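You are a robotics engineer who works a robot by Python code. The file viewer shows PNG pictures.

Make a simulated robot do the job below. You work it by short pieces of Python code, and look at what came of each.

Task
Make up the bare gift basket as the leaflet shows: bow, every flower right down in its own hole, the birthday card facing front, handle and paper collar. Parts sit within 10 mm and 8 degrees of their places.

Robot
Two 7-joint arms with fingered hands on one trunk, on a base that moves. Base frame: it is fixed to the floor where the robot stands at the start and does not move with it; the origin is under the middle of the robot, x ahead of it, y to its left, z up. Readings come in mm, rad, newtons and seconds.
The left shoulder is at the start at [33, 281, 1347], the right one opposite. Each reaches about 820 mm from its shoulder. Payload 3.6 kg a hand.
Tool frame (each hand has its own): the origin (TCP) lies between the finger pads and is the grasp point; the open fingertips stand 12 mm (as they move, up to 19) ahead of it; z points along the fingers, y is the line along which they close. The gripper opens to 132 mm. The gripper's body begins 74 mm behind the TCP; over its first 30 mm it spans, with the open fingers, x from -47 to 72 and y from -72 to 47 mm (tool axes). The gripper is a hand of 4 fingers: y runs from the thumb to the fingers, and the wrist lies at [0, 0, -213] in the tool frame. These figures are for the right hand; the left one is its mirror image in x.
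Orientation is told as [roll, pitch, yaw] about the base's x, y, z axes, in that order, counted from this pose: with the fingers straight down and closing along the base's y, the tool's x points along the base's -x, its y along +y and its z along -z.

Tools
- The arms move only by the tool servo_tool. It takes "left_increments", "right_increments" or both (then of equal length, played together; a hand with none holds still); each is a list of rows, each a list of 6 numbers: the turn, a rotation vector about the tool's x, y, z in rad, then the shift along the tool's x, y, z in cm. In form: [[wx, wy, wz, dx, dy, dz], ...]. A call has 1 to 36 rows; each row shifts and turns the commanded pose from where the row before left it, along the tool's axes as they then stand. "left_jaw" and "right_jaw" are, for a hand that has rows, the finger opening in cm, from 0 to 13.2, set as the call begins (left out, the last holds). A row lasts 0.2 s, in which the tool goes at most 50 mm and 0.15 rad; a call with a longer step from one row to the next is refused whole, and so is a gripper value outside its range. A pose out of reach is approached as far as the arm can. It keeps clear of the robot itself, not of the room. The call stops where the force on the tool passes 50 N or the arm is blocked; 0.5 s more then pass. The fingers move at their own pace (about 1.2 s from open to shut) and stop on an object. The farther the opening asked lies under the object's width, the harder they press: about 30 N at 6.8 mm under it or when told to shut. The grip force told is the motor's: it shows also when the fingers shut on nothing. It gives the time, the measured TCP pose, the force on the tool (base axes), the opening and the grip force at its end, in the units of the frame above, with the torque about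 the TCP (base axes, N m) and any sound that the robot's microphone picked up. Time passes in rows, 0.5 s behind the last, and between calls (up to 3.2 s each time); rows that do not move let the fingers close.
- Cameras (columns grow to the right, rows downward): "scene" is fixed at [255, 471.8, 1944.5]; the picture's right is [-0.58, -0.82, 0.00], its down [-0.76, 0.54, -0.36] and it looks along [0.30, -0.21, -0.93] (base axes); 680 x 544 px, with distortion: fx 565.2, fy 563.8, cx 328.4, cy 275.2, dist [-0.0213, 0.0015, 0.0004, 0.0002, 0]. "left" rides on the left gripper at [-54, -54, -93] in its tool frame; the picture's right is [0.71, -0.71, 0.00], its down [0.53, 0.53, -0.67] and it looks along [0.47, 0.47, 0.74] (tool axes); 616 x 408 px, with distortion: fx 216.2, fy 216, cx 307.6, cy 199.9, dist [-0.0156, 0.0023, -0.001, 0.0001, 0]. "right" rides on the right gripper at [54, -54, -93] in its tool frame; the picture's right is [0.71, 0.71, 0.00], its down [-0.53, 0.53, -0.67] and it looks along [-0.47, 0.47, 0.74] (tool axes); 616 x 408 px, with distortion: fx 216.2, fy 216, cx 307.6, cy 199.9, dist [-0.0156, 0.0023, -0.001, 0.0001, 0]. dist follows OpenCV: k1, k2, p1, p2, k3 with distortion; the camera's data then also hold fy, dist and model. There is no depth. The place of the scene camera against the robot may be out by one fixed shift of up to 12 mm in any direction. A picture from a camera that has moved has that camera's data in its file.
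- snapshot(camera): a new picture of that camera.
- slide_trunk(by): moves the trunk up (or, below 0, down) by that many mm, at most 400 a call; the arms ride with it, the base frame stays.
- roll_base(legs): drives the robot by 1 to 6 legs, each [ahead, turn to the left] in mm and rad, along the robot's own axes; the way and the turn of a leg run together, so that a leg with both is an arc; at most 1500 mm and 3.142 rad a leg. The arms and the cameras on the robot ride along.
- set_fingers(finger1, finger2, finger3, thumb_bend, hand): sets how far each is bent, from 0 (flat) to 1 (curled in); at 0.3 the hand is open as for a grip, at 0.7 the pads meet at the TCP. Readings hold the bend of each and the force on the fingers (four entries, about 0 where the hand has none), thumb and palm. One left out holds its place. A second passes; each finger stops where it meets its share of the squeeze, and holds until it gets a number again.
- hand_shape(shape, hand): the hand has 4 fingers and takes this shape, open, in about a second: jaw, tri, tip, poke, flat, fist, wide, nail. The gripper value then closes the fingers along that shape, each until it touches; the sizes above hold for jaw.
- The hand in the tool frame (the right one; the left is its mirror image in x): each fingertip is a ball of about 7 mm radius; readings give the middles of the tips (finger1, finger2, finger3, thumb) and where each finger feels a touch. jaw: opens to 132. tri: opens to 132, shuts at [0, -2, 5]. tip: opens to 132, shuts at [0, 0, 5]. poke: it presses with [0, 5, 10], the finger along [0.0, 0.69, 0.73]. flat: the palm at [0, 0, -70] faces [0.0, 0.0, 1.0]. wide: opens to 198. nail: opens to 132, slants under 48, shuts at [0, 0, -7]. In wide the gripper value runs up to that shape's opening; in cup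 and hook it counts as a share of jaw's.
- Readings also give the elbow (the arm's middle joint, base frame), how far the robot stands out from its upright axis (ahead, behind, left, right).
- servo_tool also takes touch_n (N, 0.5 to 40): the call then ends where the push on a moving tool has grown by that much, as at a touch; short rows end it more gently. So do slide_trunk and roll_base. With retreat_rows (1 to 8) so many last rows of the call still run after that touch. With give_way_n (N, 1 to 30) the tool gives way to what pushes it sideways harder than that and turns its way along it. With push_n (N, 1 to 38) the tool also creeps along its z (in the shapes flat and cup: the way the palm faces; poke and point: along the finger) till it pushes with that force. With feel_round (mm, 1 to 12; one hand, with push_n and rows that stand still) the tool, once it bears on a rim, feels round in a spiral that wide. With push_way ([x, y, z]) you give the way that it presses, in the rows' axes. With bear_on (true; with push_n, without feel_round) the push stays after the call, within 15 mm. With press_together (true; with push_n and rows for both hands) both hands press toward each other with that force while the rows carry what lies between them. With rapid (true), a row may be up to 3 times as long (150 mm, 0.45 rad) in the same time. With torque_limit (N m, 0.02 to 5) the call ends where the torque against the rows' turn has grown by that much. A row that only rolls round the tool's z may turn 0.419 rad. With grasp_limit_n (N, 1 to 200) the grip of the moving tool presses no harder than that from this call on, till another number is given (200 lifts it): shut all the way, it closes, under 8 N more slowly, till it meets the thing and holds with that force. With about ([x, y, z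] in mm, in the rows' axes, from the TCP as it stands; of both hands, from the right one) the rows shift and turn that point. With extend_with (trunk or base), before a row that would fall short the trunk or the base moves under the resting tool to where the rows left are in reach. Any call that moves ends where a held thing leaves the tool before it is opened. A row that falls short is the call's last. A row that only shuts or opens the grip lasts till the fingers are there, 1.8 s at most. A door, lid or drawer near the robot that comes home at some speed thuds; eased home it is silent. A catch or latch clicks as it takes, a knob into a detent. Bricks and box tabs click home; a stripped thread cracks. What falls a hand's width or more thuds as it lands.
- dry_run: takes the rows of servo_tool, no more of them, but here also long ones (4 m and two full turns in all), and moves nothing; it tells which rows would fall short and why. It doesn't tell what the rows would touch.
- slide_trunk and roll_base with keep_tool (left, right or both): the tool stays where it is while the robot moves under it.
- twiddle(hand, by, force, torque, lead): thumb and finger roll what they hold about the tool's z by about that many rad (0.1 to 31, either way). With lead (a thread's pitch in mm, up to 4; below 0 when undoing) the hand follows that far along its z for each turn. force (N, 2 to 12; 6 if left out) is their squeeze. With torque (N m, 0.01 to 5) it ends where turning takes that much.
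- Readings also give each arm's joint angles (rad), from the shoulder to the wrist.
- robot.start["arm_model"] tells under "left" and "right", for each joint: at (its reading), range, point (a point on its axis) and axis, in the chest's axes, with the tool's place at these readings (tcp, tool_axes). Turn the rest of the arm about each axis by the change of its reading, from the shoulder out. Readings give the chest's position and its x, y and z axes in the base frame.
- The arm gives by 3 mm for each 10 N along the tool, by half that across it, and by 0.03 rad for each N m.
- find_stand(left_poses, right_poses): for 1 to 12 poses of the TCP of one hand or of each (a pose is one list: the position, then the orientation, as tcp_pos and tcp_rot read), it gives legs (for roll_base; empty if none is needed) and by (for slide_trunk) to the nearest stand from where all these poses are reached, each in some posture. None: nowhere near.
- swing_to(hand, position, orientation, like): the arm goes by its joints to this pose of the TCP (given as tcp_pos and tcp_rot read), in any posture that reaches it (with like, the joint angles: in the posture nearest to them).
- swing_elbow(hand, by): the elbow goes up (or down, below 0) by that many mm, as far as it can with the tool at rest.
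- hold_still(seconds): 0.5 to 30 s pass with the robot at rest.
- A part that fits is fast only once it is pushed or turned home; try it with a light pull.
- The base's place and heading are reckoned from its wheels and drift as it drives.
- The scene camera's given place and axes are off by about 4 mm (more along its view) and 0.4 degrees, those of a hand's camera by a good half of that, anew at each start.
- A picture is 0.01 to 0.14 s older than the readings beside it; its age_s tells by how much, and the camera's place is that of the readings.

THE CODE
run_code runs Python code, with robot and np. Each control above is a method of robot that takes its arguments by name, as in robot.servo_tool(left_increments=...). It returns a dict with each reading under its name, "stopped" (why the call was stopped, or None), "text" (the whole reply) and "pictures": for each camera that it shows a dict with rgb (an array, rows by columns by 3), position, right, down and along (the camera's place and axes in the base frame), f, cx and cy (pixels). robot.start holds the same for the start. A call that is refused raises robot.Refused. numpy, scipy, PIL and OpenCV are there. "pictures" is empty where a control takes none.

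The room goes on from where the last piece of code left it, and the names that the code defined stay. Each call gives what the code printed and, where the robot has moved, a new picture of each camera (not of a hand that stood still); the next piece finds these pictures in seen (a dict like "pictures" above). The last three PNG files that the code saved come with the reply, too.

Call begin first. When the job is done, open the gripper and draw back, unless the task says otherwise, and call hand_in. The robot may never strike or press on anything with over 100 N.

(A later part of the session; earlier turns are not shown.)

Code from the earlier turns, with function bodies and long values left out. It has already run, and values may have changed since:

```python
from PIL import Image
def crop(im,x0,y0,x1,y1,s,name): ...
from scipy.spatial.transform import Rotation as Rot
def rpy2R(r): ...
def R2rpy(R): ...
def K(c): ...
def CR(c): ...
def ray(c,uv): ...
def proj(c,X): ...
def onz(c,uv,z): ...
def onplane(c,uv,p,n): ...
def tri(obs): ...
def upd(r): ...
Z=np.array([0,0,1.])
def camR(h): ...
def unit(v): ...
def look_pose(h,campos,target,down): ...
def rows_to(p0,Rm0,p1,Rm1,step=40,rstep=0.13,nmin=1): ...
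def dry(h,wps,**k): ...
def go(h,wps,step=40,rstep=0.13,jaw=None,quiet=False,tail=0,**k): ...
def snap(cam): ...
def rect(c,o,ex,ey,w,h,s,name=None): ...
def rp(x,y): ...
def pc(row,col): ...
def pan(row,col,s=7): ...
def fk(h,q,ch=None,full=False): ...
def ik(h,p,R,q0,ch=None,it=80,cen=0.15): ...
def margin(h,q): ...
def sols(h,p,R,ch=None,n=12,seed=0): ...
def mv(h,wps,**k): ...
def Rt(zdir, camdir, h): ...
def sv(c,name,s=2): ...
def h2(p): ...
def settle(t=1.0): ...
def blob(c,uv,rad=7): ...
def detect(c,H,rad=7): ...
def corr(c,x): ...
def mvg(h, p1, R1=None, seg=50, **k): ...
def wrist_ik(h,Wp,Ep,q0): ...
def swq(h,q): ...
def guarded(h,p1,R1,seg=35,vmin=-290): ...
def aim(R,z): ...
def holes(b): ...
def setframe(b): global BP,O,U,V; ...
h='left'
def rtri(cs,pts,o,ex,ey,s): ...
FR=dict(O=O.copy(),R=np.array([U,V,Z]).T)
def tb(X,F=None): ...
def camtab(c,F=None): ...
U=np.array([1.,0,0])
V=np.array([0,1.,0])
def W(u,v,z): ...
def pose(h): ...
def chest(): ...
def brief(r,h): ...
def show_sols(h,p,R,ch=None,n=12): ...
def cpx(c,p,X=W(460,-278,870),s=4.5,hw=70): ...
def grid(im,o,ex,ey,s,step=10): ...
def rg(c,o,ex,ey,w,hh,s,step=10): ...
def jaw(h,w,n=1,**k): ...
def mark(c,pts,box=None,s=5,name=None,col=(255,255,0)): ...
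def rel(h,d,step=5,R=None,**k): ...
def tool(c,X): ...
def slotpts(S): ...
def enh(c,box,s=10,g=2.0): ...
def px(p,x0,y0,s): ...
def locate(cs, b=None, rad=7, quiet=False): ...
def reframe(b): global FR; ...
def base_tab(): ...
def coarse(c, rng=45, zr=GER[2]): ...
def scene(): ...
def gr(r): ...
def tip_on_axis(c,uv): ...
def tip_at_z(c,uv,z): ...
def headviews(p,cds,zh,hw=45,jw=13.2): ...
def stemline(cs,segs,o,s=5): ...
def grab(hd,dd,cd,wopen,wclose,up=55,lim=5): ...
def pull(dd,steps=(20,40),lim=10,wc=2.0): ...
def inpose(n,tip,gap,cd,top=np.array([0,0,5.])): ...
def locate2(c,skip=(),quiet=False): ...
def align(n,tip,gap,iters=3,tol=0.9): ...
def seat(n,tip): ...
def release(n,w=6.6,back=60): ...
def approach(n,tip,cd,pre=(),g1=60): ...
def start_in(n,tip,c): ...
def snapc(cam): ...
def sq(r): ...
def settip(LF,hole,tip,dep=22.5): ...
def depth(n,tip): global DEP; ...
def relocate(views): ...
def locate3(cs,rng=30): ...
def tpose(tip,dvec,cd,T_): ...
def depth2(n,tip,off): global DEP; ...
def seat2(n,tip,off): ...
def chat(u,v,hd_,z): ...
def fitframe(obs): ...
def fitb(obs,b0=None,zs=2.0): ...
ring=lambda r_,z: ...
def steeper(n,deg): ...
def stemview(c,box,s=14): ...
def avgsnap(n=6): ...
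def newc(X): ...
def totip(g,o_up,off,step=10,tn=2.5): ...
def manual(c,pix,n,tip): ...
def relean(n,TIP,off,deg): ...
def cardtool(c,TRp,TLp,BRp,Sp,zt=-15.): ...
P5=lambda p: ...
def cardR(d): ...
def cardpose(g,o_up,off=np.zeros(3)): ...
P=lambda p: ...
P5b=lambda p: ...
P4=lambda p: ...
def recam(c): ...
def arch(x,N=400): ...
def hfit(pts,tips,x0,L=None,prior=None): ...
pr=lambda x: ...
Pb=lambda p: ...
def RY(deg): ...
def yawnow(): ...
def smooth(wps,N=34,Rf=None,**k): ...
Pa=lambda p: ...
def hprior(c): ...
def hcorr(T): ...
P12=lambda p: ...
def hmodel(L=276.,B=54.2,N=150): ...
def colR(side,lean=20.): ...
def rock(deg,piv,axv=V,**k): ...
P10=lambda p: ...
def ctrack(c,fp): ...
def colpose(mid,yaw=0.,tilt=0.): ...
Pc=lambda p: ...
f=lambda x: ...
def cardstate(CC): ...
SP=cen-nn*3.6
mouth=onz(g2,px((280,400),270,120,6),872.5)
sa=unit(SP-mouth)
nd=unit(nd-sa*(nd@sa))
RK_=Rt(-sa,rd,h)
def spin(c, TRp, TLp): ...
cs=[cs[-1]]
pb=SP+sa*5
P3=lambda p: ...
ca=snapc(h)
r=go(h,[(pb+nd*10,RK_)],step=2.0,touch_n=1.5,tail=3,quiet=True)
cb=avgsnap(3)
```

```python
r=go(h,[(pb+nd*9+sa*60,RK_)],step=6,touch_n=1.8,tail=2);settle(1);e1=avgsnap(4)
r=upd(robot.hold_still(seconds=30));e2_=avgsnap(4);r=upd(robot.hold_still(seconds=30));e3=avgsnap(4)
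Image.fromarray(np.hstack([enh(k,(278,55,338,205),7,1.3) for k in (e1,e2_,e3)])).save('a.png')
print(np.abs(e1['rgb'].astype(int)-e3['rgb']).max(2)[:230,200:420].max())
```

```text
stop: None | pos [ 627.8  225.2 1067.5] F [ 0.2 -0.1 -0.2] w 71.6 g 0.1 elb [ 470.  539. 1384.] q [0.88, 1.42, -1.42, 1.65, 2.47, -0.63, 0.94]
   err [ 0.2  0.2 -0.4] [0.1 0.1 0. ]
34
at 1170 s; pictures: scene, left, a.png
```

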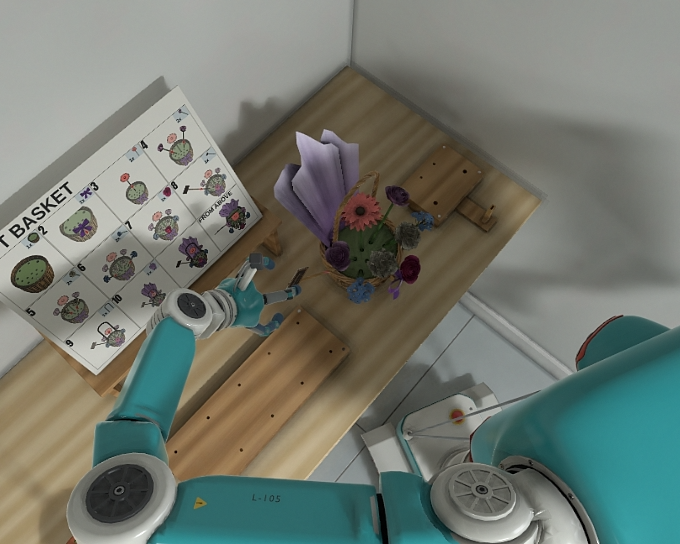

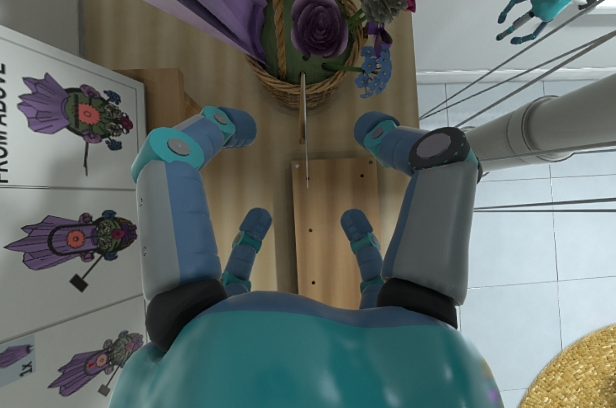

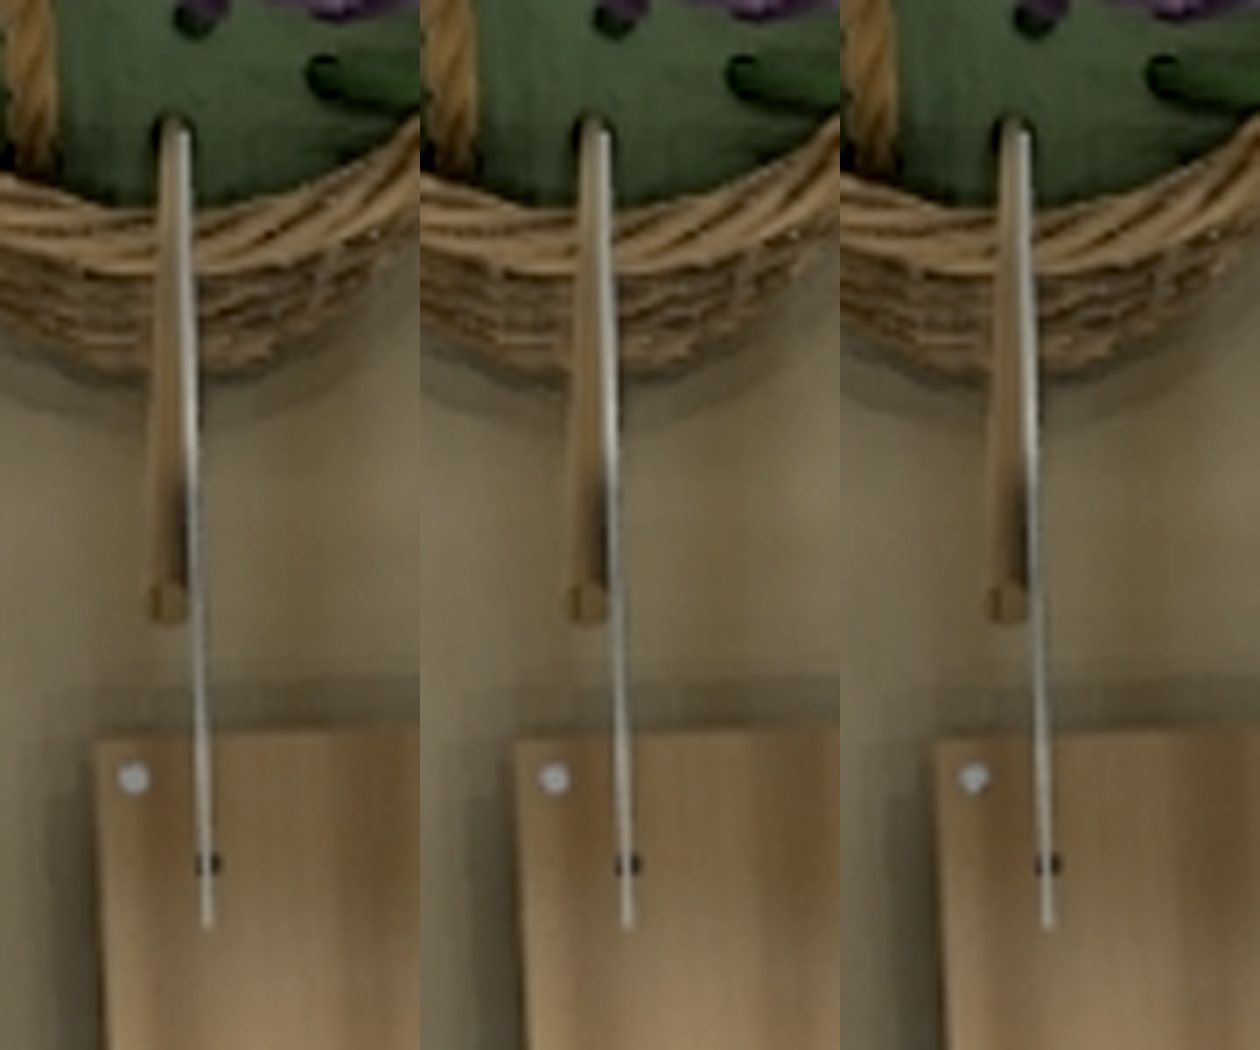

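```python
r=mv(h,[(pb+nd*9+sa*110,RK_),(W(570,290,1140),Rt(-Z,-V,h)),(W(480,200,1135),Rt(-Z,-U,h))],step=25,tail=1,quiet=True)
r=mv(h,[(W(465,110,1135),Rt(-Z,-U,h))],step=25,jaw=13.2,tail=1);settle(0.7);z1=avgsnap(3)
Image.fromarray(z1['rgb'][::-1,::-1]).resize((1232,816),Image.BICUBIC).save('a.png')
w=[(W(470,300,1135),Rt(-Z,-U,h)),(W(440,520,1100),Rt(-Z,V-U,h))]
t=dry(h,w)['text'];print(t[:200])
if 'every row' in t: r=mv(h,w,step=25,tail=2)
settle(1.0);sc=scene();crop(sc['rgb'],255,110,455,330,5,'b.png')
```

```text
stop: None | pos [ 464.4  109.5 1136.1] F [-0.5  0.3 -0.4] w 132.1 g 0.0 elb [ 541.  372. 1441.] q [1.48, 0.98, -1.58, 2.19, 1.5, -1.26, 1.18]
   err [-0.6 -0.5  1.1] [-0.1 -0.1 -0.2]
every row is in reach
left fingertips at the last pose, as now bent (base frame): [[246.0, 588.0, 1094.0], [333.0, 534.0, 1094.0], [389.0, 620.0, 1094.0], [302.0, 675.0, 1094.0]]
stop: None | pos [ 438.7  520.3 1100.2] F [-0.4  0.3  0.5] w 132.1 g 0.0 elb [ 254.  631. 1508.] q [1.33, 2.31, -2.13, 2.32, 1.42, -0.85, -0.89]
   err [-1.3  0.3  0.2] [0.  0.  0.3]
at 1183 s; pictures: scene, left, a.png, b.png
```

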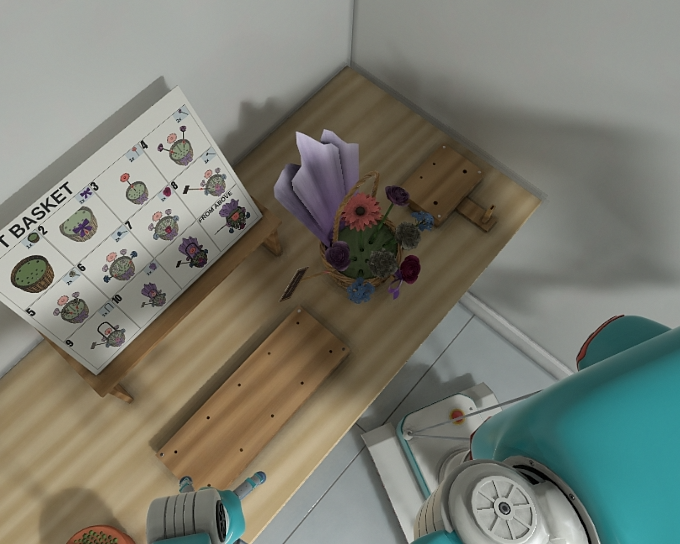

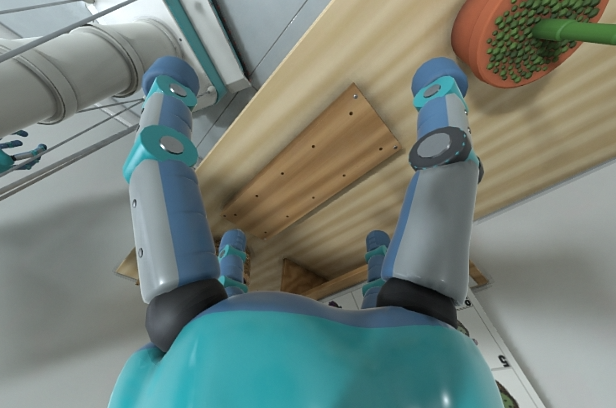

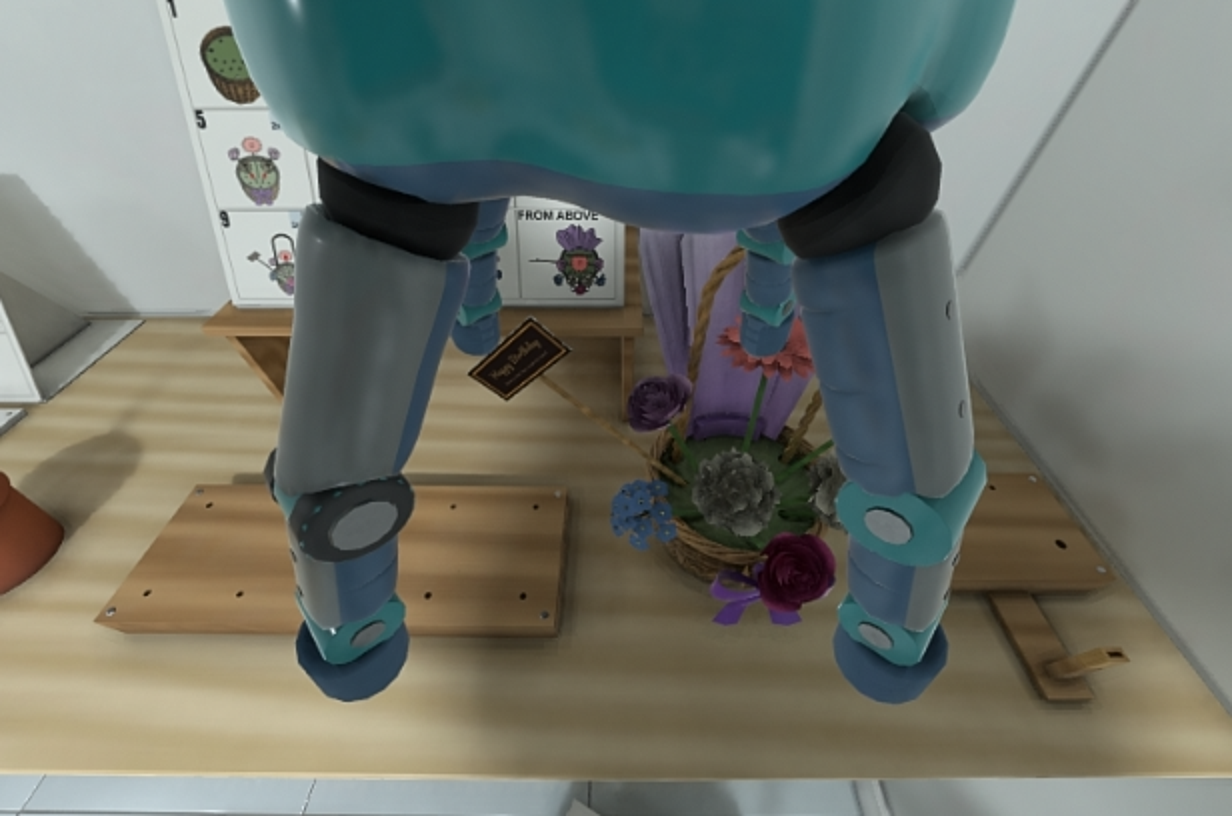

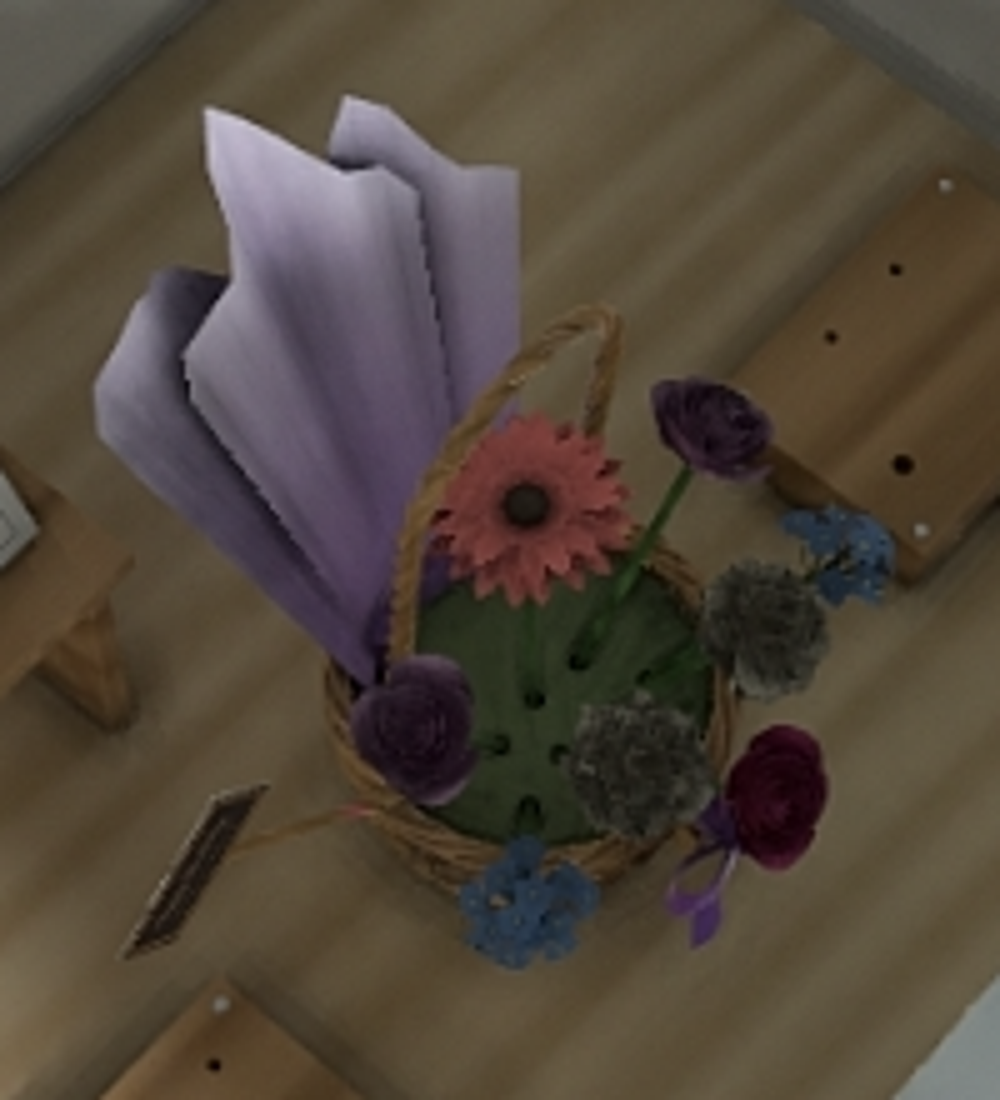

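Request:
hand_in()

```text
Handed in.
```

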